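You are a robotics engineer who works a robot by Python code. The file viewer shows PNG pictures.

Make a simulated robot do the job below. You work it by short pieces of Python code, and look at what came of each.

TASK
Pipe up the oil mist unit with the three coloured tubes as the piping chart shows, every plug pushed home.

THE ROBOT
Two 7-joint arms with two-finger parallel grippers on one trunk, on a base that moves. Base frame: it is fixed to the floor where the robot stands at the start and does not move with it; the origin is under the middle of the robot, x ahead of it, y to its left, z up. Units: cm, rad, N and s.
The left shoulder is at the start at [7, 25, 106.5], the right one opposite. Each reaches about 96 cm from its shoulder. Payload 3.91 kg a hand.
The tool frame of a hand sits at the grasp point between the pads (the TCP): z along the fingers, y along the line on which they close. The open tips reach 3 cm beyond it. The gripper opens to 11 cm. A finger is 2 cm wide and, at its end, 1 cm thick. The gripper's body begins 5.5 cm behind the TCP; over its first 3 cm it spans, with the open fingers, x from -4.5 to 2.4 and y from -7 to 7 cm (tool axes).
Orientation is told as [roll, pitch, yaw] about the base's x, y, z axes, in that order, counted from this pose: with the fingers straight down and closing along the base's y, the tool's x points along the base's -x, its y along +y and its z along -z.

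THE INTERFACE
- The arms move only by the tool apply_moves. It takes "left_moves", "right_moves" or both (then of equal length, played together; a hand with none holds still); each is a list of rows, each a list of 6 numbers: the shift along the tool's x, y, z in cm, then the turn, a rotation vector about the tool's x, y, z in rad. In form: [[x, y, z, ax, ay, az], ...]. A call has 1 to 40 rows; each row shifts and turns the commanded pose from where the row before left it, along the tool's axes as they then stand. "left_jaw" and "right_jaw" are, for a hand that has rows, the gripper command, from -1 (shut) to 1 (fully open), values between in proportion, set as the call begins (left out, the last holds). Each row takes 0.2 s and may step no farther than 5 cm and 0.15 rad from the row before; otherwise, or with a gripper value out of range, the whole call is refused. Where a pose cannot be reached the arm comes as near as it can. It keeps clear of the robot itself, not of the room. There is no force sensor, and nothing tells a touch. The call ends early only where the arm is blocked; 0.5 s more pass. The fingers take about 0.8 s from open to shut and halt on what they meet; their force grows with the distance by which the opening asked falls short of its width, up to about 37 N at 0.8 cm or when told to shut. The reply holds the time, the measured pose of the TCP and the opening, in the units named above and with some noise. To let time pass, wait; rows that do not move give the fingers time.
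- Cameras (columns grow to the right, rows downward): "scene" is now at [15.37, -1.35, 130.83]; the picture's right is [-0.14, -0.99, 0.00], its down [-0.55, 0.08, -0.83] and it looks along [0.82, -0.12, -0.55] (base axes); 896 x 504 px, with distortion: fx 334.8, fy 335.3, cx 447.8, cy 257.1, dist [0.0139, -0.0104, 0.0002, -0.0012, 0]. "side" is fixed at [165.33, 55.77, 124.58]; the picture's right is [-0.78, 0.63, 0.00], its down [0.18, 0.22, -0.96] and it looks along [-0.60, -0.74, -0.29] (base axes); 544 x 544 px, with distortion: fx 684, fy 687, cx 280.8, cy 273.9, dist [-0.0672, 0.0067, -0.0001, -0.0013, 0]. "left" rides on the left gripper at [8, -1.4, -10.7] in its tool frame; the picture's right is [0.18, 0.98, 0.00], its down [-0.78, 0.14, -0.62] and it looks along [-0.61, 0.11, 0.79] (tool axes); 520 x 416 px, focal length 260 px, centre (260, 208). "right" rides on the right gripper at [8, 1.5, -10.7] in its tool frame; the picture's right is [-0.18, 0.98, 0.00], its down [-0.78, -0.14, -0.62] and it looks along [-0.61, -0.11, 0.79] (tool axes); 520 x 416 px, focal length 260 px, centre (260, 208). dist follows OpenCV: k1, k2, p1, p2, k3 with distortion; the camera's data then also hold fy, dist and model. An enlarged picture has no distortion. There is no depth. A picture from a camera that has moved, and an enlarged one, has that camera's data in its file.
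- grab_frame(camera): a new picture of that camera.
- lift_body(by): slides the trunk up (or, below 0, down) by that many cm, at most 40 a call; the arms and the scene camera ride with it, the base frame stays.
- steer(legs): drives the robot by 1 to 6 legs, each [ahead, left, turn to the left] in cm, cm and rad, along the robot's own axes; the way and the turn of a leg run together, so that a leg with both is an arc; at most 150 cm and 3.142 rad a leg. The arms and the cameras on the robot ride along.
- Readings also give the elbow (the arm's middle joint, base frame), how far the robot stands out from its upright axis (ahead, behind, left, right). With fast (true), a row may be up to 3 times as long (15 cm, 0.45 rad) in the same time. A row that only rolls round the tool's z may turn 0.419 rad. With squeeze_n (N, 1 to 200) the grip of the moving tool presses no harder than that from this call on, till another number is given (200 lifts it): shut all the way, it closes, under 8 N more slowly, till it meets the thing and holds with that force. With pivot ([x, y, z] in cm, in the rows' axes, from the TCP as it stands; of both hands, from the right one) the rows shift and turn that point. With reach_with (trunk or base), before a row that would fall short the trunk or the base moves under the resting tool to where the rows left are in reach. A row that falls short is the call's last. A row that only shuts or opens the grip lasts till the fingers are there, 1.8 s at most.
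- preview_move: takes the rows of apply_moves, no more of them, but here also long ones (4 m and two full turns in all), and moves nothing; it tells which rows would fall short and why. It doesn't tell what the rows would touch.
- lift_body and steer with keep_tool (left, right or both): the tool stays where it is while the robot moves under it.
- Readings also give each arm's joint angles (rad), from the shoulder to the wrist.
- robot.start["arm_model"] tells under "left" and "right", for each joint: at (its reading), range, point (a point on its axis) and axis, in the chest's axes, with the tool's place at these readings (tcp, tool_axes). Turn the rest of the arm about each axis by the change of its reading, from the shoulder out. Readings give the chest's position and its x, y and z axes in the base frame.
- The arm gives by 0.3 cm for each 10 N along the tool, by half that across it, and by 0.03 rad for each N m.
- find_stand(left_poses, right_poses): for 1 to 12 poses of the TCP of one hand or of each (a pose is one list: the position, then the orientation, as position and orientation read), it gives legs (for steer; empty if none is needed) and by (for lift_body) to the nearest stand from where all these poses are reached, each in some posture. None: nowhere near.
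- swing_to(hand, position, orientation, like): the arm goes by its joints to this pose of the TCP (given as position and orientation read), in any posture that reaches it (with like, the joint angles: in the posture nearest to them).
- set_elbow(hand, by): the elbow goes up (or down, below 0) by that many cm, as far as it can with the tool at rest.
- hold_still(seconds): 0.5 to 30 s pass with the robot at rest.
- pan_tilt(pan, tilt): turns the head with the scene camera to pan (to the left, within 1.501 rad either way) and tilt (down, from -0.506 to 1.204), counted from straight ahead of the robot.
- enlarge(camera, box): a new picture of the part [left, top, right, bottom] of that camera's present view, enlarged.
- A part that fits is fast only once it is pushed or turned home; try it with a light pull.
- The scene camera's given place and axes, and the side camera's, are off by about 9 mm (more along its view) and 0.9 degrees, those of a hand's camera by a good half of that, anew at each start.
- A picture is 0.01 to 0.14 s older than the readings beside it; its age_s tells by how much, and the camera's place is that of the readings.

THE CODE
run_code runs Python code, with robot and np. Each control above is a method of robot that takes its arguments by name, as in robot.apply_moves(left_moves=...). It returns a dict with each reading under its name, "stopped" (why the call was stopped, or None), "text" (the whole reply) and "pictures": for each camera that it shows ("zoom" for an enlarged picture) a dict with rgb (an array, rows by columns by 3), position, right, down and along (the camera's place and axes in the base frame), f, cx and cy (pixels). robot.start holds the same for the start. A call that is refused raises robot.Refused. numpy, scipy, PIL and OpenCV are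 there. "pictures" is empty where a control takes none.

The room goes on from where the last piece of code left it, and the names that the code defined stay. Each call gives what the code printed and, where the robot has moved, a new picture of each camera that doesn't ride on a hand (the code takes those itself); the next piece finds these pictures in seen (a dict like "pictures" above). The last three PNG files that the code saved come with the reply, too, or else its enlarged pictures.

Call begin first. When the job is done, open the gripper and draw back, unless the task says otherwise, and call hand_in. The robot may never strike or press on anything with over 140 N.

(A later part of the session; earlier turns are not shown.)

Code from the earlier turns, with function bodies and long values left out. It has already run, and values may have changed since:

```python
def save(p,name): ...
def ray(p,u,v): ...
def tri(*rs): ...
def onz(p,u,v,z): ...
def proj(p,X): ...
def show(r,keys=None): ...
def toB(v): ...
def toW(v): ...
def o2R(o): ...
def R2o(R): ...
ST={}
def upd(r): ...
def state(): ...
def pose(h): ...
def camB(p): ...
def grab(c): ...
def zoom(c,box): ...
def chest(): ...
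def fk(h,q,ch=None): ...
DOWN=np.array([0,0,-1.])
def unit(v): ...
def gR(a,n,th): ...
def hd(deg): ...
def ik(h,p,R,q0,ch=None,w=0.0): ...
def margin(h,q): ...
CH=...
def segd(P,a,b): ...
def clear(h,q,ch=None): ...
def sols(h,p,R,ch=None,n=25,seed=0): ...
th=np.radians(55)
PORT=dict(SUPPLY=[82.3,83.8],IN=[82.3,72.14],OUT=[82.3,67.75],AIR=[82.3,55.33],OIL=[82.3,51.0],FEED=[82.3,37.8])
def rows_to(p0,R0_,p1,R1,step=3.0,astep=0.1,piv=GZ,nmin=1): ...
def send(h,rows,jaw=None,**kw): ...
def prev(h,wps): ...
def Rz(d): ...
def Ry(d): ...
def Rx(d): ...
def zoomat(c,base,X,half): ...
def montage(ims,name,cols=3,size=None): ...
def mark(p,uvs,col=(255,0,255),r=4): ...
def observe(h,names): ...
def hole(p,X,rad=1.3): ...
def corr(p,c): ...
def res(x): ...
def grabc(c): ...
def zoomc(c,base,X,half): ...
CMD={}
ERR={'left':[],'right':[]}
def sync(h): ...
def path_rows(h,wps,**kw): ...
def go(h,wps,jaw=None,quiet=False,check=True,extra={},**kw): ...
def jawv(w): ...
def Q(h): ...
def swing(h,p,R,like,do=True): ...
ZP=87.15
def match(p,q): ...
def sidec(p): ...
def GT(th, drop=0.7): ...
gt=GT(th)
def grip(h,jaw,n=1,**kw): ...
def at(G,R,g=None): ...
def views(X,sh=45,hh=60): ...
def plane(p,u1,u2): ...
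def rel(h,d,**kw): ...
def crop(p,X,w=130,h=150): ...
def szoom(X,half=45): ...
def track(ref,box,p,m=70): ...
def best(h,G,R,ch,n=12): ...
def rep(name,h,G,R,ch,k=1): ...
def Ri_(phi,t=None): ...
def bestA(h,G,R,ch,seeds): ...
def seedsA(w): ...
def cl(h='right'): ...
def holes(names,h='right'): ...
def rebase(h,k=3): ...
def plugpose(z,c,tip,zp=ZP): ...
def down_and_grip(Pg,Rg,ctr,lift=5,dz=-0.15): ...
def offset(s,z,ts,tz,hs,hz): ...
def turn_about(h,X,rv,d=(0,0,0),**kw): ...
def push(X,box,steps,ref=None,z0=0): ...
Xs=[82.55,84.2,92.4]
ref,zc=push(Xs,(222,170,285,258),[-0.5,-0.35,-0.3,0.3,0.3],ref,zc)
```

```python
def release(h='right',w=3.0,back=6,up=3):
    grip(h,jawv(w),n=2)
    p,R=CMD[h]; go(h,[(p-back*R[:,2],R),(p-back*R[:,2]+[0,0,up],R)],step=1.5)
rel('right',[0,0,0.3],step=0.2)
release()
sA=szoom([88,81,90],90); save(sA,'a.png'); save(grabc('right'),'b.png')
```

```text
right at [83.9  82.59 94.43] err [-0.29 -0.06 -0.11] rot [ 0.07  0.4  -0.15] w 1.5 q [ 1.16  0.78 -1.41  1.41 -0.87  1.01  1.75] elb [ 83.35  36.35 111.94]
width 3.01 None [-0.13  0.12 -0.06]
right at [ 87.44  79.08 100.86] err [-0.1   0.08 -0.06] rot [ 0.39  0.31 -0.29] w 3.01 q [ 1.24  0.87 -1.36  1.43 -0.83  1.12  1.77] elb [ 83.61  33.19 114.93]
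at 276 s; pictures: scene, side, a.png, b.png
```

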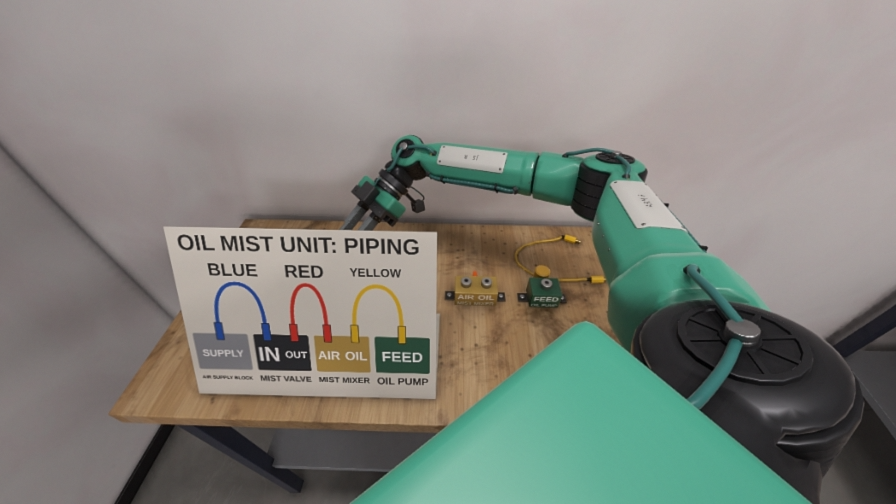

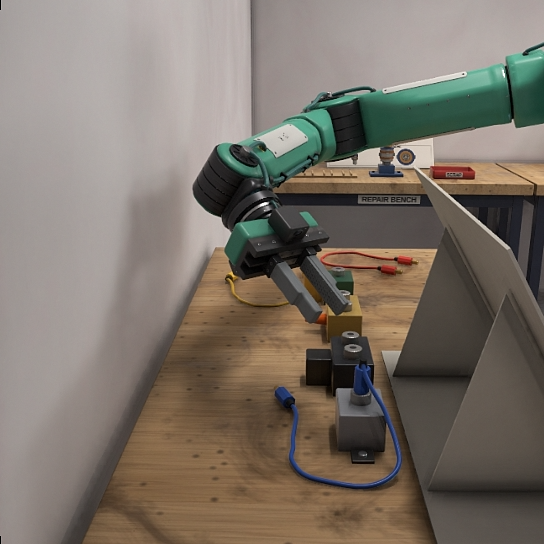

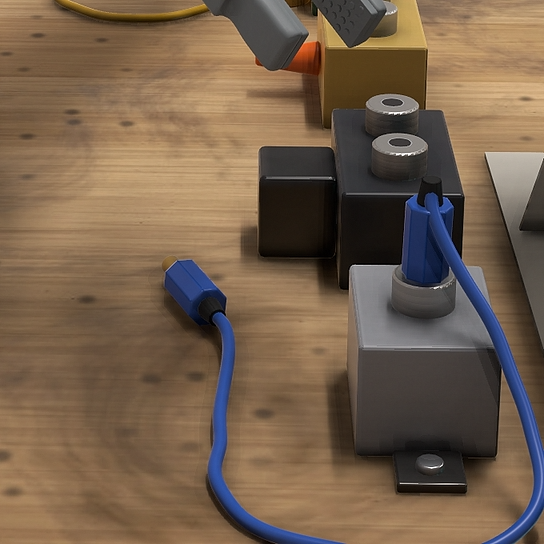

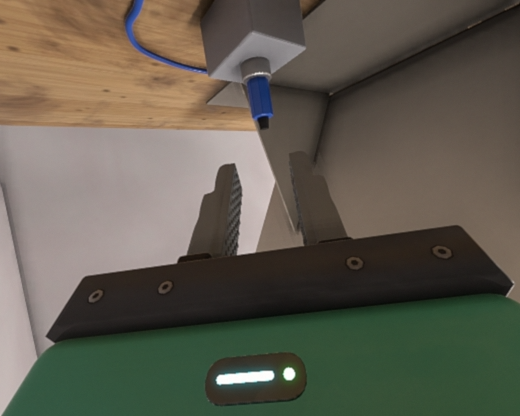

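```python
T=onz(sA,168,264,ZP);B=onz(sA,217,315,ZP); a=unit(T-B); ctr=T-2.75*a; print(T,B,a,ctr,np.linalg.norm(T-B),np.degrees(np.arctan2(a[1],a[0])))
def boxpts(lo,hi,st=0.7):
    g=[np.linspace(l,h,max(2,int((h-l)/st)+1)) for l,h in zip(lo,hi)]; return np.array(np.meshgrid(*g)).reshape(3,-1).T
OB={'supply':boxpts([80.2,81.5,86.3],[85,87,90.5]),'valve':boxpts([80.2,65.5,86.3],[85,75,90.5]),'sol':boxpts([85,68,86.3],[88.7,72.6,89.9]),
    'mixer':boxpts([80.2,48.6,86.3],[85,58,90.5]),'noz':boxpts([85,52.6,87.8],[89.3,54,89.3]),'pump':boxpts([80.3,35.2,86.3],[85.2,41.5,90.5]),'res':boxpts([85.2,36.6,86.3],[88.8,40.2,91.3]),'chart':CH}
for k,v in PORT.items(): OB['p'+k]=boxpts([v[0]-1.1,v[1]-1.1,90.5],[v[0]+1.1,v[1]+1.1,91.73])
def addplug(k): v=PORT[k]; OB['plug'+k]=boxpts([v[0]-.8,v[1]-.8,91.7],[v[0]+.8,v[1]+.8,95.5],.5)
PORT['SUPPLY']=[82.55,84.2]; addplug('SUPPLY')
def gclear(P,R,w=3.6,n=4,skip=()):
    parts={'rail':([-2.4,-7,-8.2],[2.4,7,-5.5]),'body':([-2.6,-7,-11.5],[2.6,7,-8.2]),'motor':([-4.7,-2,-10.5],[-2,2,-5.8]),'cam':([7,-0.5,-14],[11.6,4,-9.3]),'stalk':([2,-0.5,-14],[8,3,-12]),
      'f1':([-1,w/2,0.3],[1,w/2+1.1,3]),'f2':([-1,-w/2-1.1,0.3],[1,-w/2,3]),'F1':([-1.2,w/2,-5.5],[1.2,w/2+1.8,0.3]),'F2':([-1.2,-w/2-1.8,-5.5],[1.2,-w/2,0.3])}
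    out=[]
    for k,X in OB.items():
        if k in skip: continue
        L=(X-P)@R
        for nme,(lo,hi) in parts.items(): out.append((np.linalg.norm(np.maximum(np.maximum(np.array(lo)-L,L-np.array(hi)),0),axis=1).min(),k,nme))
        out.append((segd(X,P-14*R[:,2],P-20*R[:,2])-4.8,k,'wrist'))
    out.sort(); return [(round(float(d),1),k,m) for d,k,m in out[:n]]
for yaw in(-50,-60,-70):
  for t in(55,62):
    t_=np.radians(t); Rg=gR(hd(yaw),DOWN,t_); Pg=ctr-0.4*a-Rg@GT(t_)
    q,e=ik('right',Pg,Rg,np.array([1.4,.6,-1.8,1.3,-1.2,1.8,2.5])); print(yaw,t,gclear(Pg,Rg),q,round(e,2),np.array(clear('right',q)))
```

```text
[92.07 74.75 87.15] [90.01 79.09 87.15] [ 0.43 -0.9   0.  ] [90.89 77.24 87.15] 4.805366866692649 -64.61528485964206
-50 55 [(0.0, 'plugSUPPLY', 'motor'), (0.4, 'pSUPPLY', 'motor'), (0.5, 'plugSUPPLY', 'body'), (0.8, 'plugSUPPLY', 'wrist')] [ 1.53  0.37 -2.01  1.32 -1.85  1.62  2.56] 0.01 [ 2.68 17.2  12.26]
-50 62 [(0.0, 'plugSUPPLY', 'motor'), (1.3, 'pSUPPLY', 'motor'), (1.8, 'plugSUPPLY', 'body'), (2.0, 'supply', 'motor')] [ 1.52  0.43 -1.96  1.35 -1.82  1.55  2.54] 0.01 [ 3.79 16.   13.55]
-60 55 [(0.1, 'plugSUPPLY', 'body'), (0.7, 'plugSUPPLY', 'motor'), (0.9, 'plugSUPPLY', 'rail'), (1.0, 'pSUPPLY', 'motor')] [ 1.52  0.34 -2.    1.23 -1.76  1.66  2.65] 0.01 [ 3.24 17.18 12.25]
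-60 62 [(0.9, 'plugSUPPLY', 'motor'), (1.4, 'plugSUPPLY', 'body'), (1.5, 'pSUPPLY', 'motor'), (1.8, 'plugSUPPLY', 'rail')] [ 1.51  0.4  -1.96  1.28 -1.75  1.59  2.64] 0.0 [ 4.29 16.24 13.55]
-70 55 [(0.0, 'plugSUPPLY', 'body'), (0.2, 'plugSUPPLY', 'rail'), (1.4, 'supply', 'motor'), (1.8, 'pSUPPLY', 'rail')] [ 1.5   0.32 -2.    1.14 -1.68  1.7   2.74] 0.0 [ 3.6  15.9  12.25]
-70 62 [(0.8, 'plugSUPPLY', 'body'), (1.0, 'plugSUPPLY', 'rail'), (2.3, 'supply', 'motor'), (2.4, 'plugSUPPLY', 'motor')] [ 1.51  0.38 -1.95  1.21 -1.67  1.62  2.75] 0.0 [ 4.65 15.16 13.55]
at 276 s; pictures: none, as the robot has not moved
```

```python
for t in(65,68):
    t_=np.radians(t); g=GT(t_); Rg=gR(a,DOWN,t_); Pg=ctr-0.4*a-Rg@g
    q,e=ik('right',Pg,Rg,np.array([1.4,.6,-1.8,1.3,-1.2,1.8,2.5])); print(t,g,gclear(Pg,Rg),q,round(e,2),np.array(clear('right',q)))
    for phi in(125,135):
        R=Ri_(phi,t_); P=np.array(PORT['IN']+[93.5])-R@g
        q,e=ik('right',P,R,Q('right')); print('   IN',phi,gclear(P,R,w=3.0,n=5),'cam bottom',(P+R@np.array([9.3,1.7,-11.7]))[2]-2.6,q,np.array(clear('right',q)))
```

```text
65 [-0.17  0.    2.61] [(1.7, 'plugSUPPLY', 'body'), (1.7, 'plugSUPPLY', 'motor'), (1.9, 'plugSUPPLY', 'rail'), (2.3, 'pSUPPLY', 'motor')] [ 1.51  0.42 -1.94  1.27 -1.71  1.57  2.69] 0.0 [ 4.87 15.62 14.02]
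   IN 125 [(0.6, 'pIN', 'f1'), (0.7, 'pIN', 'f2'), (1.2, 'noz', 'cam'), (1.3, 'pOUT', 'f1'), (1.5, 'pOUT', 'F1')] cam bottom 88.36488798293489 [ 0.95  1.08 -1.29  1.63 -0.66  0.92  1.58] [7.86 8.58 9.67]
   IN 135 [(0.6, 'pIN', 'f1'), (0.6, 'pIN', 'f2'), (1.2, 'pOUT', 'f1'), (1.5, 'pOUT', 'F1'), (1.8, 'valve', 'f1')] cam bottom 88.36488798293489 [ 1.    1.01 -1.3   1.51 -0.66  1.13  1.51] [9.38 5.95 9.67]
68 [-0.07  0.    2.62] [(1.9, 'plugSUPPLY', 'motor'), (2.1, 'plugSUPPLY', 'body'), (2.3, 'plugSUPPLY', 'rail'), (2.5, 'pSUPPLY', 'motor')] [ 1.51  0.45 -1.92  1.29 -1.7   1.54  2.68] 0.0 [ 5.24 15.22 14.43]
   IN 125 [(0.7, 'pIN', 'f1'), (0.7, 'pIN', 'f2'), (1.2, 'noz', 'cam'), (1.4, 'pOUT', 'f1'), (1.5, 'pOUT', 'F1')] cam bottom 87.58159444082939 [ 0.92  1.07 -1.26  1.61 -0.61  0.93  1.53] [8.14 8.34 8.73]
   IN 135 [(0.6, 'pIN', 'f2'), (0.6, 'pIN', 'f1'), (1.3, 'pOUT', 'f1'), (1.5, 'pOUT', 'F1'), (1.9, 'valve', 'f2')] cam bottom 87.58159444082939 [ 0.97  1.   -1.28  1.49 -0.61  1.14  1.47] [9.66 5.66 8.73]
at 276 s; pictures: none, as the robot has not moved
```

```python
def setth(deg):
    global th,gt
    th=np.radians(deg); gt=GT(th)
setth(65); Rg=gR(a,DOWN,th)
go('right',[at([92,77,102],gR(hd(-55),DOWN,np.pi/2)),at(ctr+[0.5,0,7],Rg)],step=2,astep=0.08,jaw=jawv(4));cl()
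b=grabc('right'); zA=zoomc('right',b,ctr,50); save(b,'a.png'); save(zA,'b.png')
holes(['IN','OUT'])
```

```text
right at [90.73 78.08 96.31] err [-0.26 -0.01 -0.28] rot [-0.12 -0.11 -0.17] w 3.99 q [ 1.63  0.46 -1.94  1.35 -1.64  1.64  2.69] elb [ 83.66  50.02 125.15]
   clear chart/wall/table [ 6.69 15.56 21.06] margin 0.31
IN [82.52 72.58 91.73]
OUT [82.59 68.24 91.73]
at 280 s; pictures: scene, side, a.png, b.png
```

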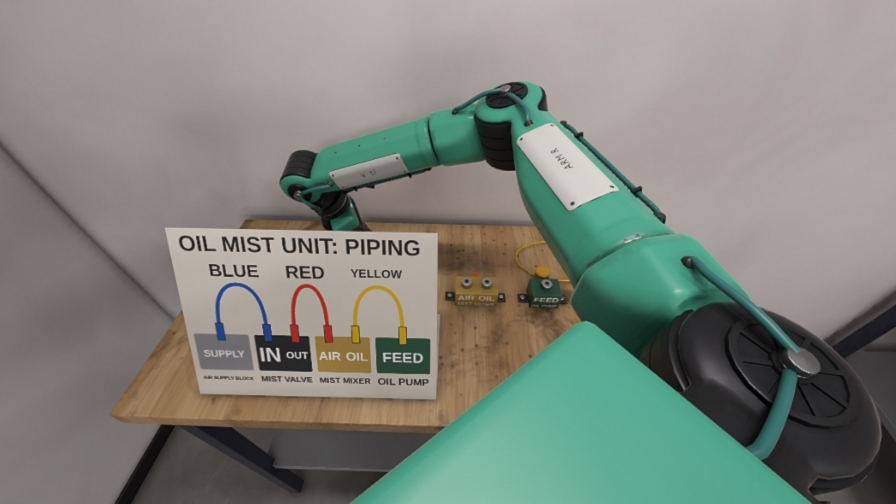

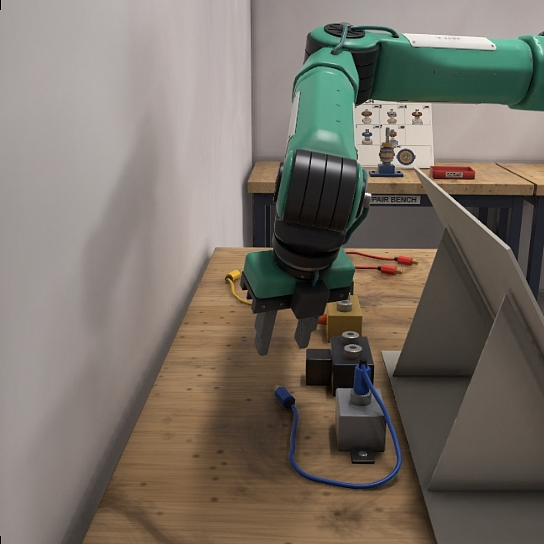

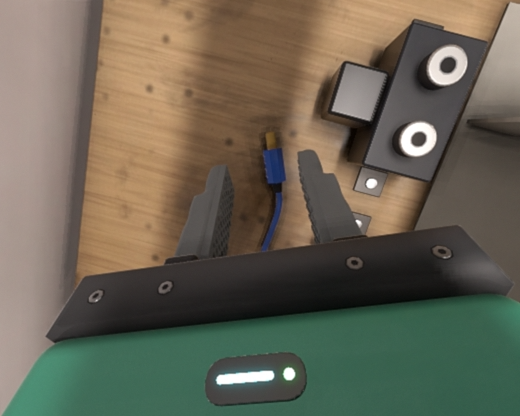

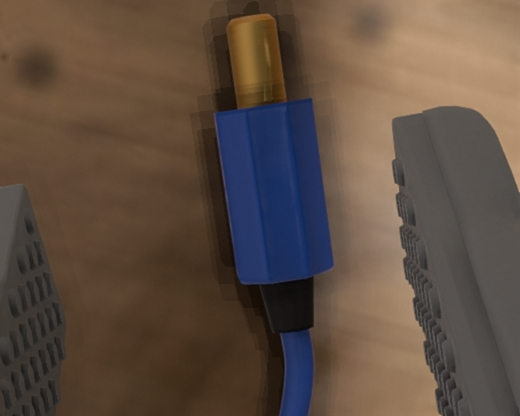

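```python
PORT['IN']=[82.55,72.6];PORT['OUT']=[82.6,68.24]
rebase('right',2)
ctr,a=plugpose(zA,[(215,113),(312,99),(333,266),(239,281)],(251,16))
zS=szoom(ctr); 
print(tri(ray(sA,168,264),ray(zA,251,16)),tri(ray(sA,217,315),ray(zA,294,330)))
Rg=gR(a,DOWN,th); Pg=ctr-0.4*a-Rg@gt; print(gclear(Pg,Rg))
go('right',[(Pg+[0,0,2.0],Rg)],jaw=jawv(3.5),step=1.0);cl()
b=grabc('right'); z=zoomc('right',b,ctr,60); save(z,'a.png'); save(szoom(ctr+[-4,4,5],80),'b.png'); save(zS,'c.png')
```

```text
rebase [-0.18  0.04 -0.17] [ 0.14  0.1  -0.23]
ctr [90.77 76.91 87.15] dir [ 0.41 -0.91  0.  ] [ 0.41 -0.91  0.  ] len 2.71 wid 1.56 1.56
(array([92.  , 74.39, 86.96]), array([0.09, 0.09])) (array([89.92, 79.02, 87.12]), array([0.09, 0.09]))
[(1.8, 'plugSUPPLY', 'body'), (1.8, 'plugSUPPLY', 'motor'), (2.0, 'plugSUPPLY', 'rail'), (2.3, 'pSUPPLY', 'motor')]
right at [90.22 78.12 91.55] err [-0.   -0.03 -0.04] rot [0.17 0.08 0.03] w 3.5 q [ 1.55  0.44 -1.95  1.32 -1.67  1.59  2.72] elb [ 83.22  50.94 122.33]
   clear chart/wall/table [ 5.34 15.93 16.31] margin 0.28
at 281 s; pictures: scene, side, a.png, b.png, c.png
```

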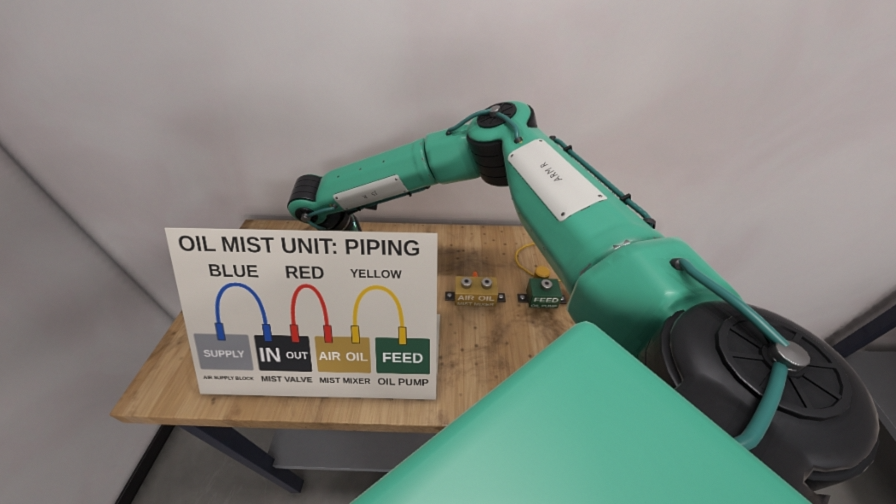

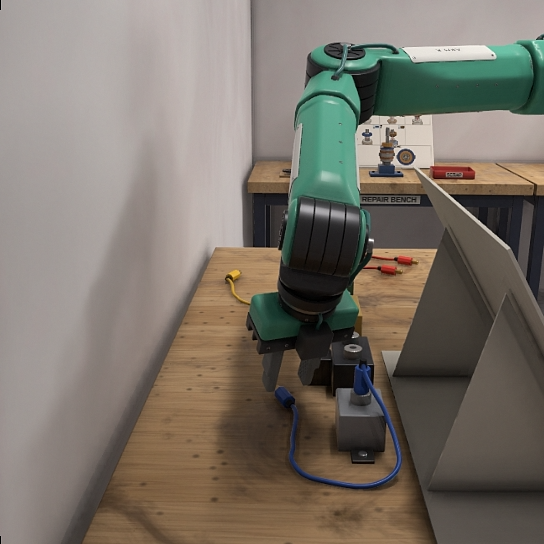

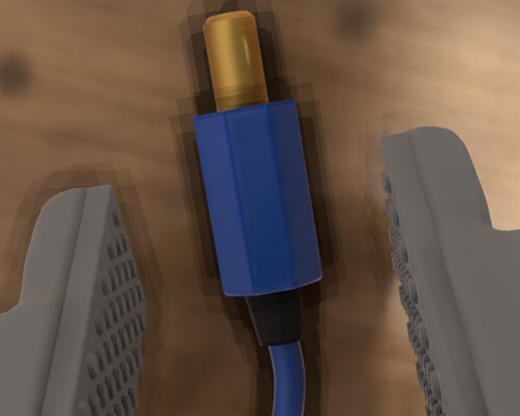

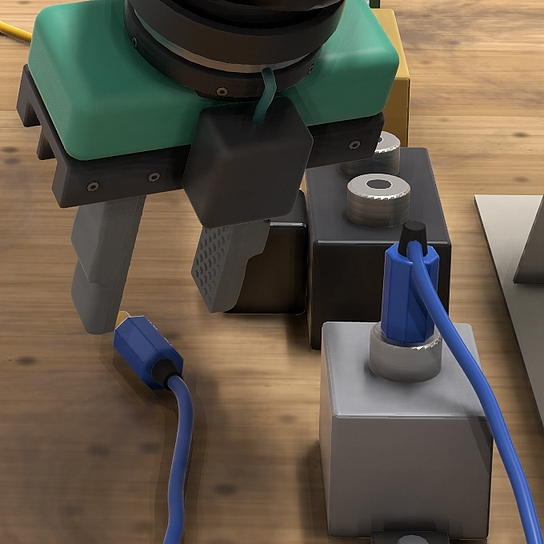

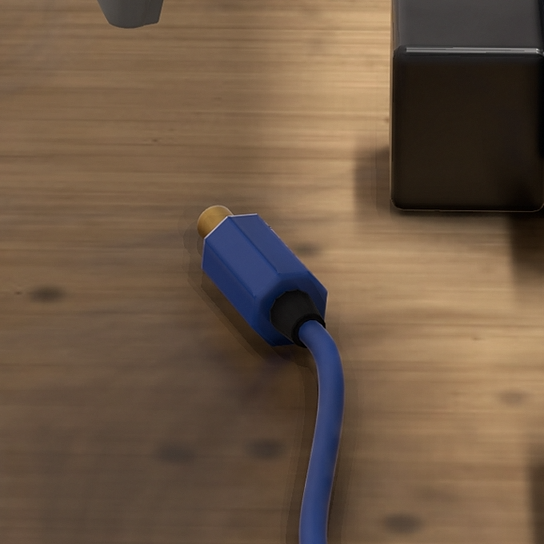

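```python
z=down_and_grip(Pg,Rg,ctr,lift=5); save(z,'a.png')
RI=Ri_(133)
wps=[at([91,76,96],Rg),at([89,75,99],gR(hd(-58),DOWN,np.radians(110))),at([85,73.5,99],RI)]
for w in wps: print(gclear(*w,w=1.6))
go('right',wps,step=1.2,astep=0.06);cl()
save(szoom([86,78,98],130),'b.png')
```

```text
right at [90.15 78.1  89.39] err [-0.08 -0.05 -0.05] rot [0.17 0.08 0.03] w 3.5 q [ 1.52  0.43 -1.96  1.29 -1.69  1.56  2.72] elb [ 83.09  51.   121.31]
width 1.58 None [-0.02 -0.02  0.01]
width 1.51 None [ 0.03  0.02 -0.04]
right at [90.2  78.28 94.83] err [-0.02  0.13  0.24] rot [-0.02  0.22  0.11] w 1.51 q [ 1.6   0.46 -1.93  1.34 -1.65  1.64  2.71] elb [ 83.77  50.38 123.86]
[(6.3, 'sol', 'f1'), (6.3, 'valve', 'f1'), (6.7, 'pIN', 'f1'), (6.9, 'plugSUPPLY', 'motor')]
[(7.7, 'pIN', 'f1'), (8.3, 'valve', 'f1'), (8.4, 'sol', 'f1'), (8.6, 'pOUT', 'f1')]
[(6.0, 'pIN', 'f1'), (6.4, 'pIN', 'f2'), (6.6, 'pOUT', 'f1'), (7.1, 'pOUT', 'F1')]
right at [ 86.69  71.71 100.09] err [ 0.03 -0.01  0.14] rot [-0.    0.13  0.04] w 1.51 q [ 1.14  1.03 -1.34  1.52 -0.62  1.14  1.59] elb [ 81.79  26.48 114.57]
   clear chart/wall/table [10.71  4.26 15.58] margin 0.87
at 294 s; pictures: scene, side, a.png, b.png
```

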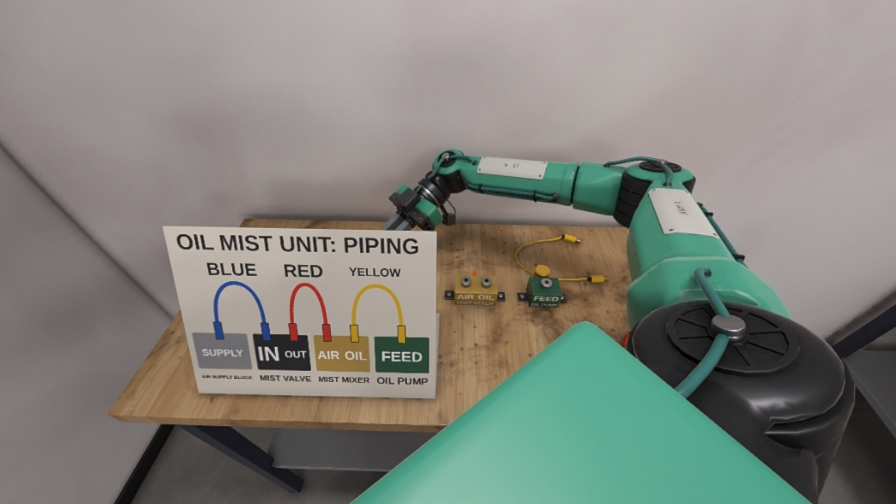

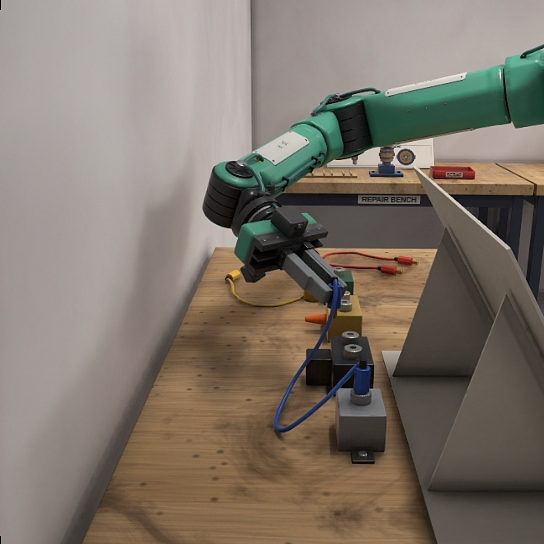

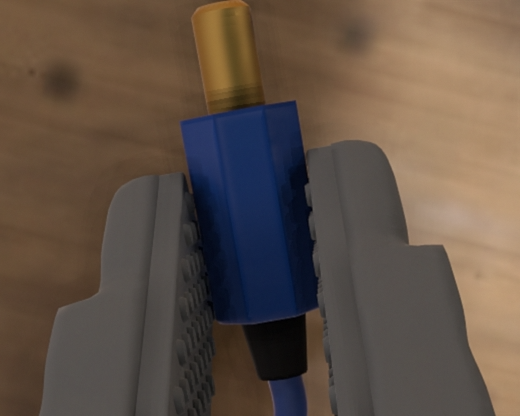

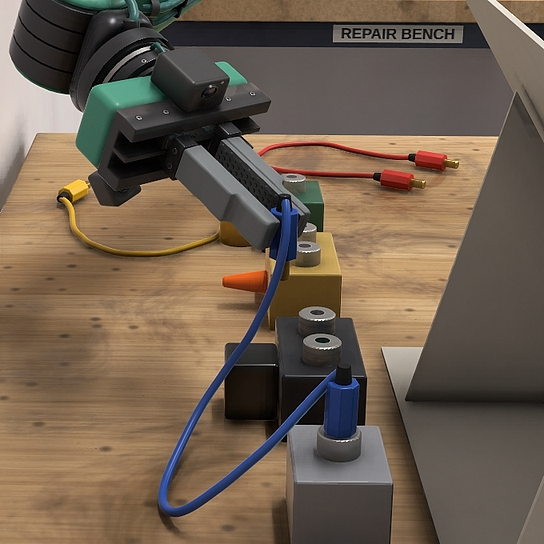

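```python
go('right',[at(PORT['IN']+[95.8],RI)],step=0.8);cl()
s1,z1=views(PORT['IN']+[93.2],hh=55)
save(s1,'b.png');save(z1,'c.png')
```

```text
right at [84.11 70.77 96.85] err [-0.11 -0.05  0.1 ] rot [ 0.02  0.11 -0.01] w 1.51 q [ 1.07  1.06 -1.37  1.58 -0.62  1.07  1.54] elb [ 81.34  25.04 113.78]
   clear chart/wall/table [ 9.5   6.87 12.27] margin 0.93
at 295 s; pictures: scene, side, b.png, c.png
```

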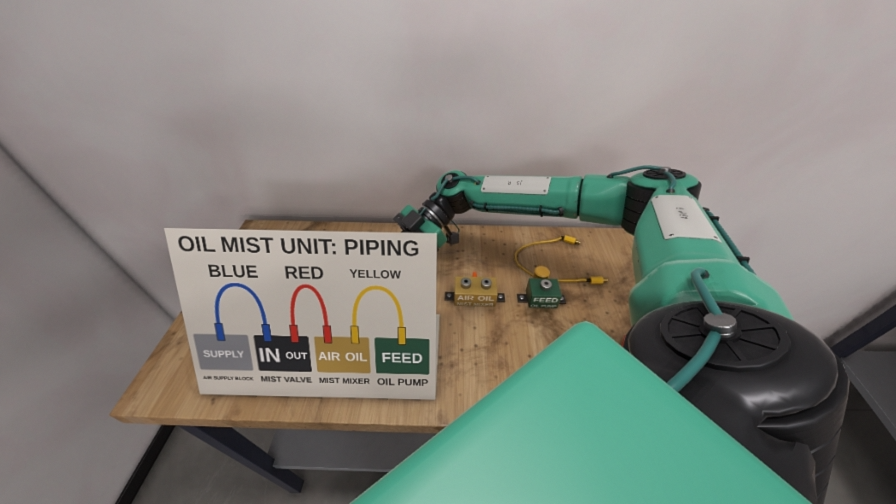

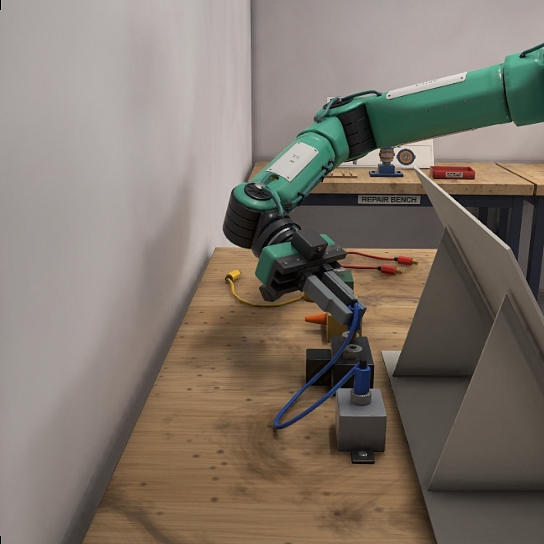

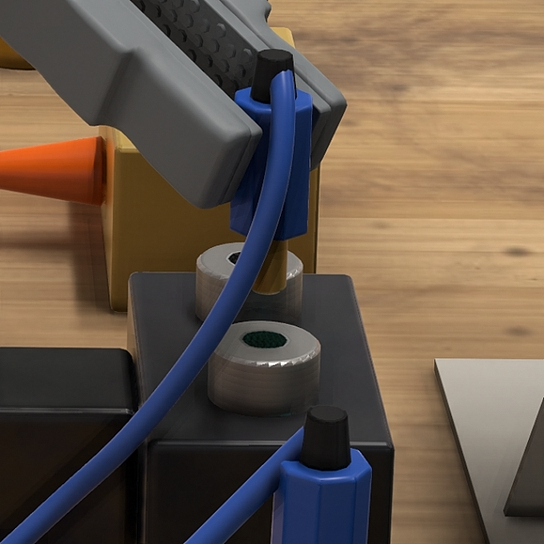

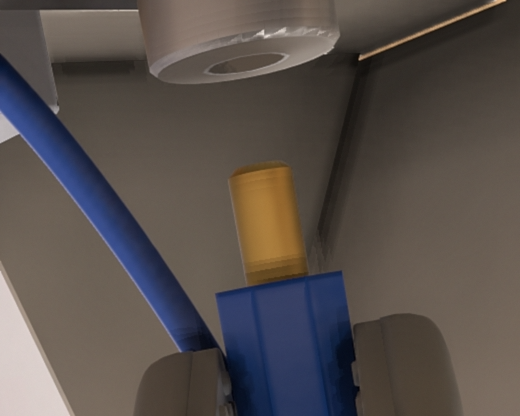

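```python
T,H=offset(s1,z1,(268,288),(259,165),(265,340),(246,65))
n1=plane(s1,(274,95),(268,288)); n2=plane(z1,(259,165),(294,400)); ax=unit(np.cross(n1,n2)); print('axis',ax*100)
d=H-T; rel('right',[d[0],d[1],d[2]+0.25],step=0.4)
s1,z1=views(PORT['IN']+[92.4],hh=45)
save(s1,'b.png');save(z1,'c.png')
```

```text
tip [82.6  72.37 92.73] 0.02 hole [82.61 72.33 91.59] 0.0 d [ 0.01 -0.05 -1.14] tip in tool [2.81 0.   3.73]
axis [ 0.34  1.93 99.98]
right at [84.22 70.69 95.94] err [-0.01 -0.08  0.08] rot [-0.    0.13 -0.01] w 1.51 q [ 1.06  1.05 -1.37  1.57 -0.62  1.07  1.52] elb [ 81.07  25.41 113.68]
at 296 s; pictures: scene, side, b.png, c.png
```

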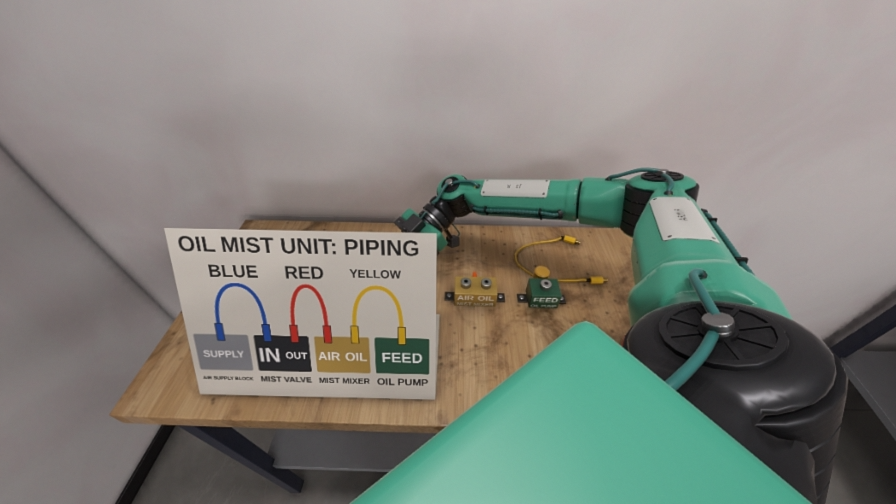

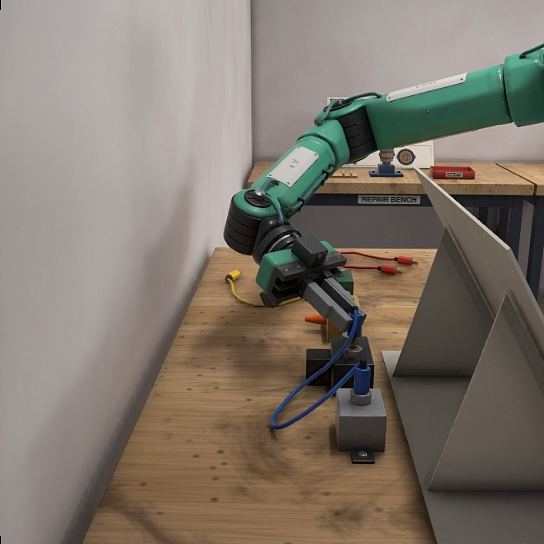

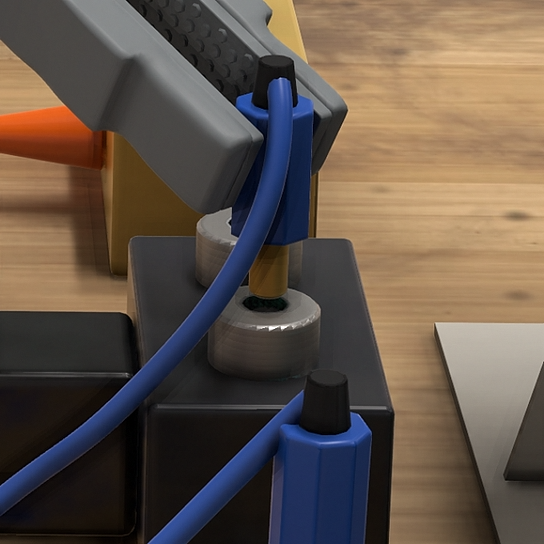

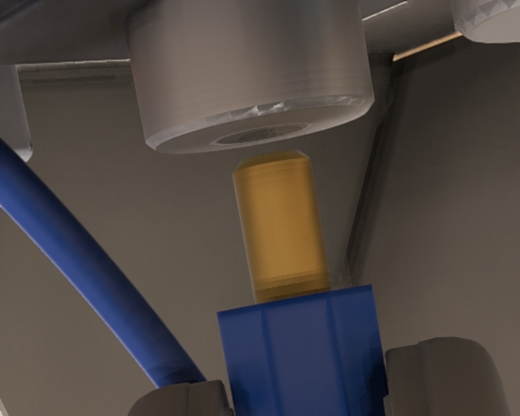

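```python
T,H=offset(s1,z1,(268,292),(270,155),(265,304),(259,133))
d=H-T; rel('right',[d[0],d[1],-0.22],step=0.3,nmin=2)
s1,z1=views(PORT['IN']+[92.4],hh=45)
save(s1,'b.png');save(z1,'c.png')
```

```text
tip [82.54 72.36 91.91] 0.05 hole [82.59 72.43 91.68] 0.06 d [ 0.05  0.06 -0.23] tip in tool [2.66 0.08 3.85]
right at [84.29 70.65 95.81] err [ 0.01 -0.18  0.17] rot [-0.    0.13 -0.01] w 1.51 q [ 1.06  1.05 -1.37  1.56 -0.62  1.07  1.52] elb [ 80.97  25.32 113.39]
at 297 s; pictures: scene, side, b.png, c.png
```

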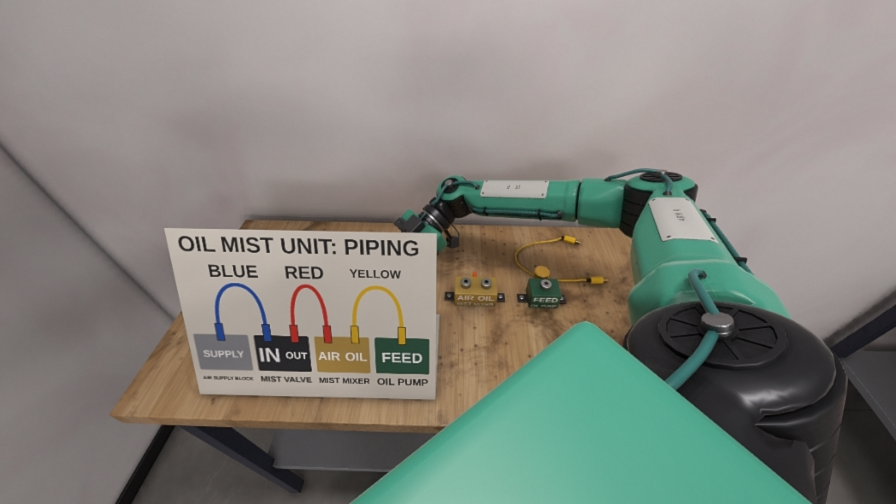

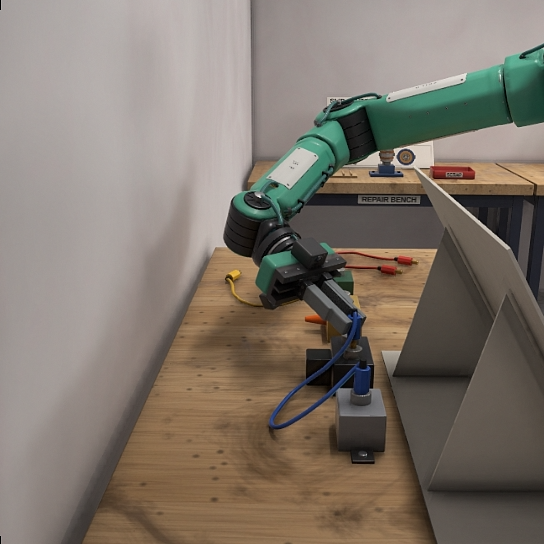

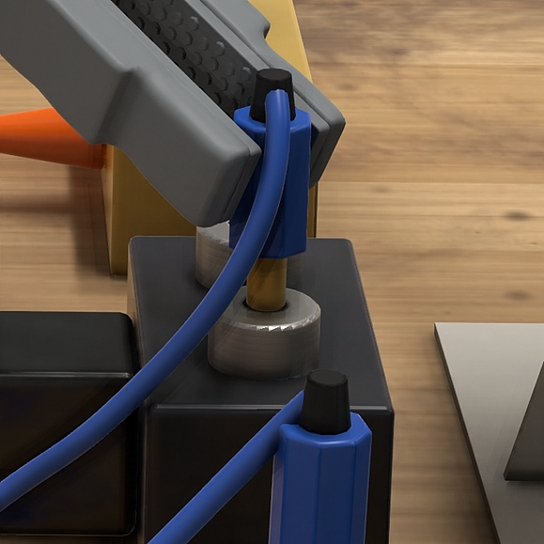

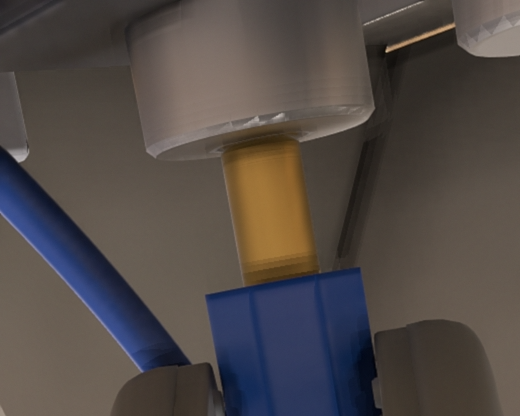

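```python
Xs=PORT['IN']+[92.4]; bx=(236,68,312,150)
ref,zc=push(Xs,bx,[0.4,0.4,0.4,0.3])
rel('right',0.07*hd(133),step=0.2,quiet=True)
ref,zc=push(Xs,bx,[0.25,0.2,0.2],ref,zc)
```

```text
cmd 0.40  seen down 0.25  x 0.02  (0.96) read [-0.1  -0.23  0.17] [0.21 0.33 0.04] 1.51
cmd 0.80  seen down 0.63  x 0.03  (0.96) read [ 0.06 -0.22  0.2 ] [0.24 0.46 0.26] 1.51
cmd 1.20  seen down 0.79  x 0.03  (0.96) read [ 0.01 -0.13  0.44] [0.3  0.57 0.25] 1.51
cmd 1.50  seen down 0.86  x 0.04  (0.95) read [-0.01 -0.08  0.61] [0.38 0.65 0.25] 1.51
cmd 1.75  seen down 0.94  x 0.01  (0.92) read [ 0.13 -0.12  0.94] [0.4  0.63 0.19] 1.51
cmd 1.95  seen down 1.36  x 0.00  (0.88) read [ 0.02 -0.2   0.75] [0.43 0.76 0.24] 1.51
cmd 2.15  seen down 1.41  x 0.00  (0.89) read [ 0.01 -0.22  0.93] [0.72 0.61 0.02] 1.51
at 302 s; pictures: scene, side, a.png, b.png
```

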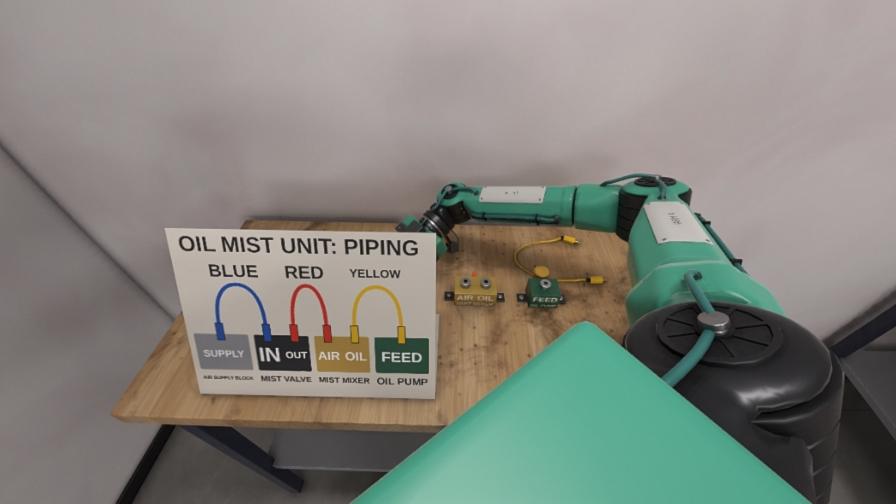

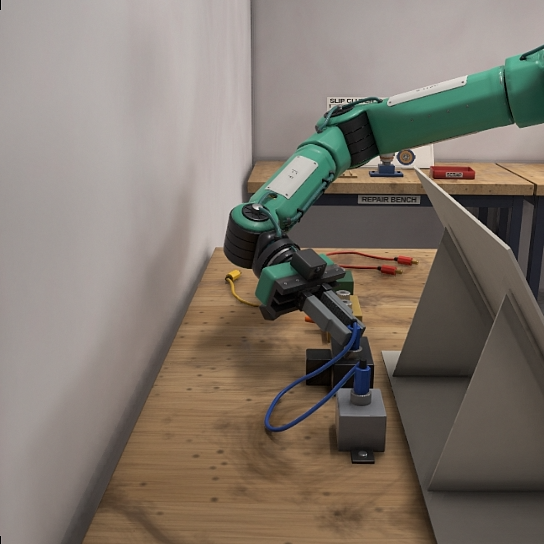

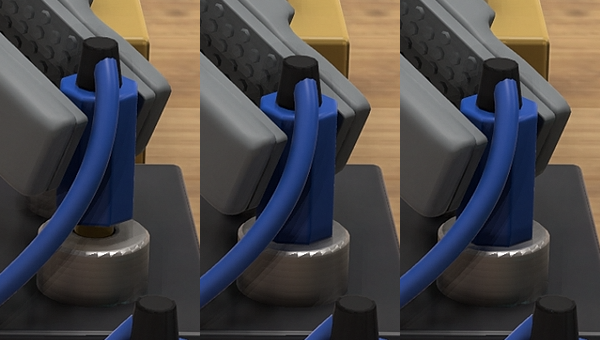

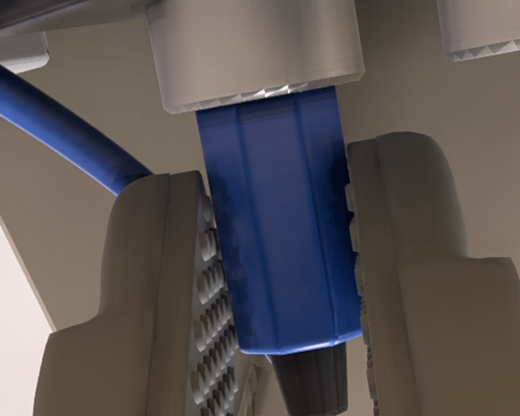

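```python
rel('right',-0.07*hd(133),step=0.2,quiet=True)
ref,zc=push(Xs,bx,[-0.7,-0.3,0.3],ref,zc)
release(back=5,up=5); addplug('IN')
save(szoom([85,78,93],75),'b.png'); save(grabc('right'),'c.png')
```

```text
cmd 1.45  seen down 1.40  x 0.01  (0.89) read [-0.04 -0.16  0.25] [0.3  0.48 0.26] 1.51
cmd 1.15  seen down 1.40  x 0.01  (0.89) read [-0.05 -0.14 -0.03] [-0.16  0.22  0.23] 1.51
cmd 1.45  seen down 1.40  x 0.01  (0.89) read [-0.05 -0.15  0.27] [ 0.05  0.24 -0.03] 1.51
width 3.02 None [ 0.05 -0.2   0.12]
right at [ 87.38  67.37 101.31] err [ 0.01 -0.15  0.01] rot [-0.02  0.24  0.02] w 3.02 q [ 1.11  1.12 -1.32  1.55 -0.59  1.19  1.56] elb [ 80.45  23.33 116.01]
at 307 s; pictures: scene, side, a.png, b.png, c.png
```

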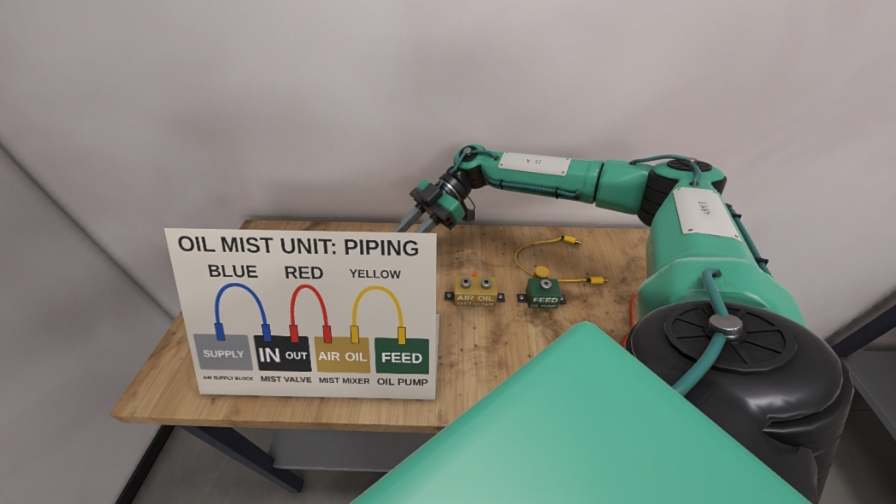

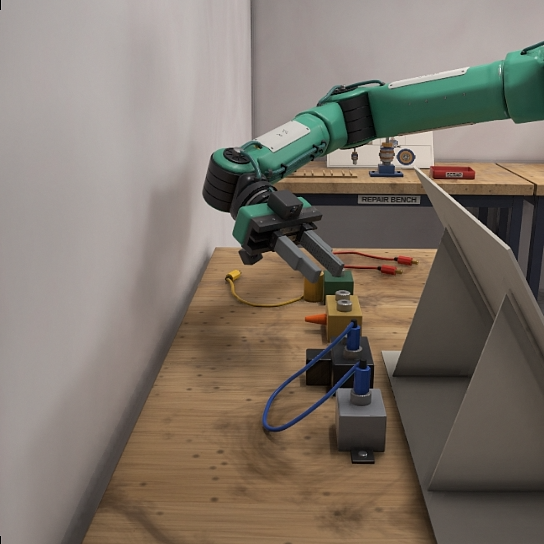

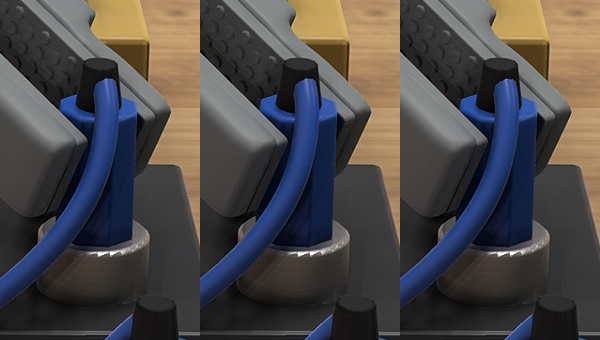

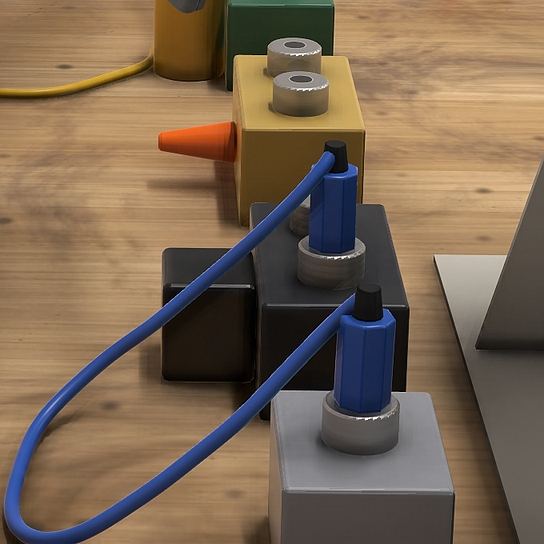

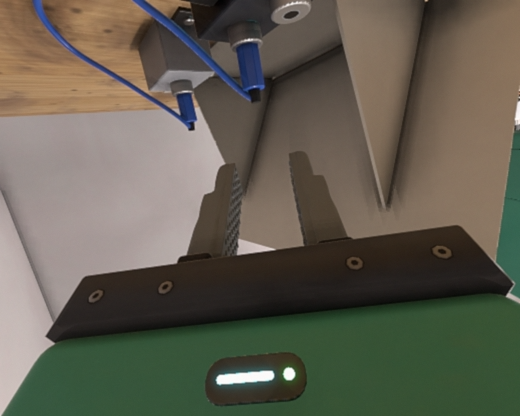

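```python
setth(55)
ar=unit([-.87,.5,0])
def tryik(name,G,R,q0):
    P=np.array(G,float)-R@gt; q,e=ik('right',P,R,np.array(q0,float)); print(name,q,'e %.2f marg %.2f'%(e,margin('right',q)),np.array(clear('right',q)),'elb',fk('right',q)[2][3],gclear(P,R,n=2)); return q
q=tryik('r1',[71.5,23.3,87.2],gR(ar,DOWN,th),[1.6,1.5,-1.9,2,1.8,-1.5,1.3])
q=tryik('r2',[67.3,16.1,87.2],gR(ar,DOWN,th),q)
q=tryik('mid',[80,35,120],gR(hd(230),DOWN,np.pi/2),q)
q=tryik('lay',[96,56,122],Ri_(95),q)
q=tryik('OUT',PORT['OUT']+[93.5],Ri_(133),q)
q=tryik('root',[93,60,87.2],gR(hd(-115),DOWN,th),q)
for p_ in(60,75,110,120): q=tryik('AIR%d'%p_,PORT['AIR']+[93.5],Ri_(p_),q)
```

```text
r1 [ 1.5   2.04 -2.07  1.93  1.95 -1.37  0.92] e 0.00 marg 0.50 [30.77 20.56 12.3 ] elb [ 54.74   0.81 124.11] [(8.9, 'pump', 'rail'), (10.5, 'pump', 'body')]
r2 [ 1.46  2.2  -2.07  1.9   1.91 -1.42  0.75] e 0.01 marg 0.36 [30.77 24.76 12.31] elb [ 48.49  -0.24 125.37] [(16.6, 'pump', 'rail'), (17.5, 'pump', 'body')]
mid [ 1.44  1.78 -0.91  2.18  1.92 -1.99  0.28] e 0.02 marg 0.02 [23.98 22.76 32.65] elb [ 64.48   4.76 125.95] [(25.0, 'chart', 'f1'), (25.3, 'chart', 'F1')]
lay [ 1.44  1.49 -1.17  1.71  2.27 -1.14 -0.82] e 0.00 marg 0.59 [23.67  4.95 30.75] elb [ 73.61  11.72 124.05] [(21.5, 'chart', 'f1'), (22.4, 'chart', 'F1')]
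OUT [ 1.12  1.13 -1.45  1.64  2.37 -1.05 -1.54] e 0.00 marg 0.49 [10.48  7.7  12.76] elb [ 80.27  22.67 115.89] [(0.6, 'pOUT', 'f1'), (0.6, 'pOUT', 'f2')]
root [ 1.48  0.71 -1.93  1.26  1.69 -1.75  0.08] e 0.00 marg 0.25 [12.16  4.42 12.3 ] elb [ 84.76  39.84 120.25] [(2.8, 'sol', 'rail'), (4.2, 'sol', 'F1')]
AIR60 [ 1.42  1.64 -2.08  2.33 -0.01 -0.4   1.32] e 0.01 marg 0.18 [ 7.52 28.81 12.75] elb [ 69.05   7.7  123.08] [(0.5, 'pAIR', 'f2'), (0.8, 'pAIR', 'f1')]
AIR75 [ 0.72  1.65 -1.37  2.22  0.7  -0.08  0.52] e 0.02 marg 0.29 [ 9.4  24.52 12.74] elb [ 69.44   8.02 125.23] [(0.7, 'pAIR', 'f2'), (0.9, 'pAIR', 'f1')]
AIR110 [-0.79  2.18 -0.2   1.92  0.61  0.71  0.53] e 0.01 marg 0.36 [14.35 13.75 12.74] elb [ 79.1   24.81 138.52] [(0.0, 'res', 'cam'), (0.2, 'pump', 'cam')]
AIR120 [-0.86  2.26 -0.16  1.83  0.52  0.86  0.54] e 0.00 marg 0.29 [15.7  10.91 12.75] elb [ 80.25  28.1  138.76] [(0.0, 'res', 'cam'), (0.5, 'pAIR', 'f1')]
at 307 s; pictures: none, as the robot has not moved
```

```python
go('right',[at([90,55,106],Ri_(120)),([84,34,114],gR(hd(-20),DOWN,np.pi/2))],step=3);cl()
q=Q('right').copy(); q[4]+=np.pi;q[5]*=-1;q[6]=1.2
swing('right',[84,32,112],gR(hd(150),DOWN,np.pi/2),q)
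Rr=gR(ar,DOWN,th)
go('right',[at([70,20,97],Rr)],step=3,jaw=jawv(6));cl()
b=grabc('right'); save(b,'a.png')
```

```text
right at [ 84.1   33.92 114.04] err [ 0.1  -0.08  0.04] rot [ 0.04  0.11 -0.01] w 3.02 q [ 1.39  1.83 -1.16  2.14 -1.4   1.74  1.36] elb [ 63.07   3.95 126.51]
   clear chart/wall/table [21.64 15.15 33.06] margin 0.26
target q [ 1.36  1.88 -1.21  2.14  1.71 -1.67  1.48] e 0.00 tcp min [ 81.82  32.   112.  ] max [100.53  51.87 134.67] clear [19.79 15.15 33.06]
None [ 84.01  32.06 112.05] [ 1.32  1.9  -1.17  2.15  1.73 -1.66  1.48]
right at [70.65 19.53 99.32] err [-0.35  0.11 -0.01] rot [ 0.22  0.01 -0.25] w 5.99 q [ 1.28  2.21 -1.72  2.02  2.07 -1.52  0.87] elb [ 49.28   0.5  129.76]
   clear chart/wall/table [30.81 22.67 22.02] margin 0.35
at 320 s; pictures: scene, side, a.png
```

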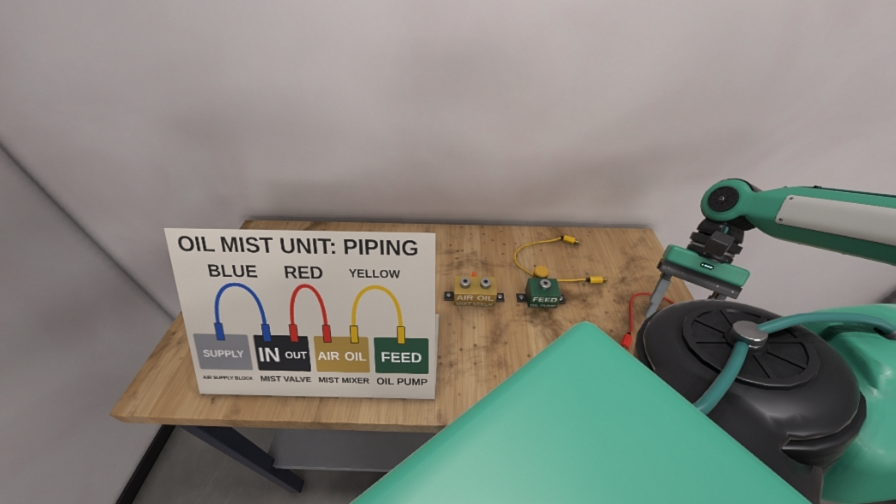

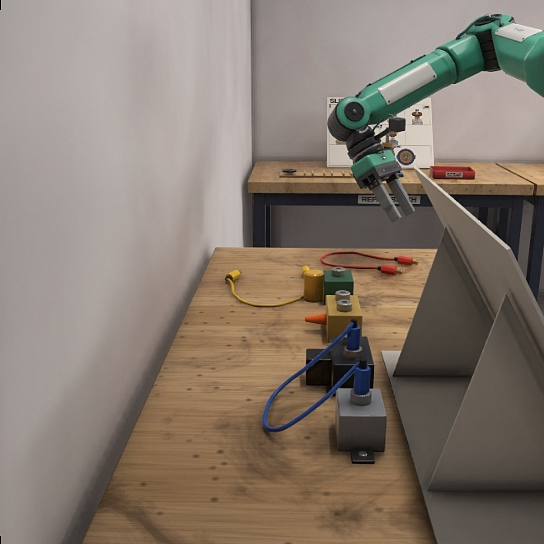

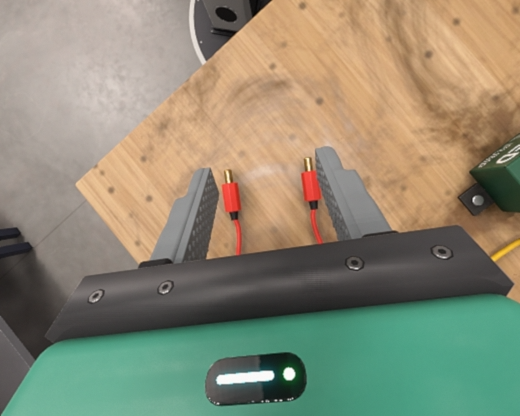

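```python
c2=onz(b,231,197,ZP); c1=onz(b,311,185,ZP); print(c1,c2)
zz1=zoomc('right',b,c1+[1.5,-1,0],45); zz2=zoomc('right',b,c2+[1.5,-1,0],45); montage([zz2['rgb'],zz1['rgb']],'a.png')
go('right',[at(c2+[0,0,6],Rr)],step=2,jaw=jawv(4.2));cl()
b=grabc('right'); zA=zoomc('right',b,c2,50); save(zA,'b.png')
```

```text
[72.04 23.06 87.15] [68.05 16.24 87.15]
right at [68.98 15.81 95.5 ] err [-0.07  0.15  0.02] rot [ 0.36  0.06 -0.31] w 4.21 q [ 1.3   2.24 -1.85  1.96  2.02 -1.46  0.75] elb [ 47.73   0.42 129.83]
   clear chart/wall/table [30.92 24.34 18.36] margin 0.33
at 321 s; pictures: scene, side, a.png, b.png
```

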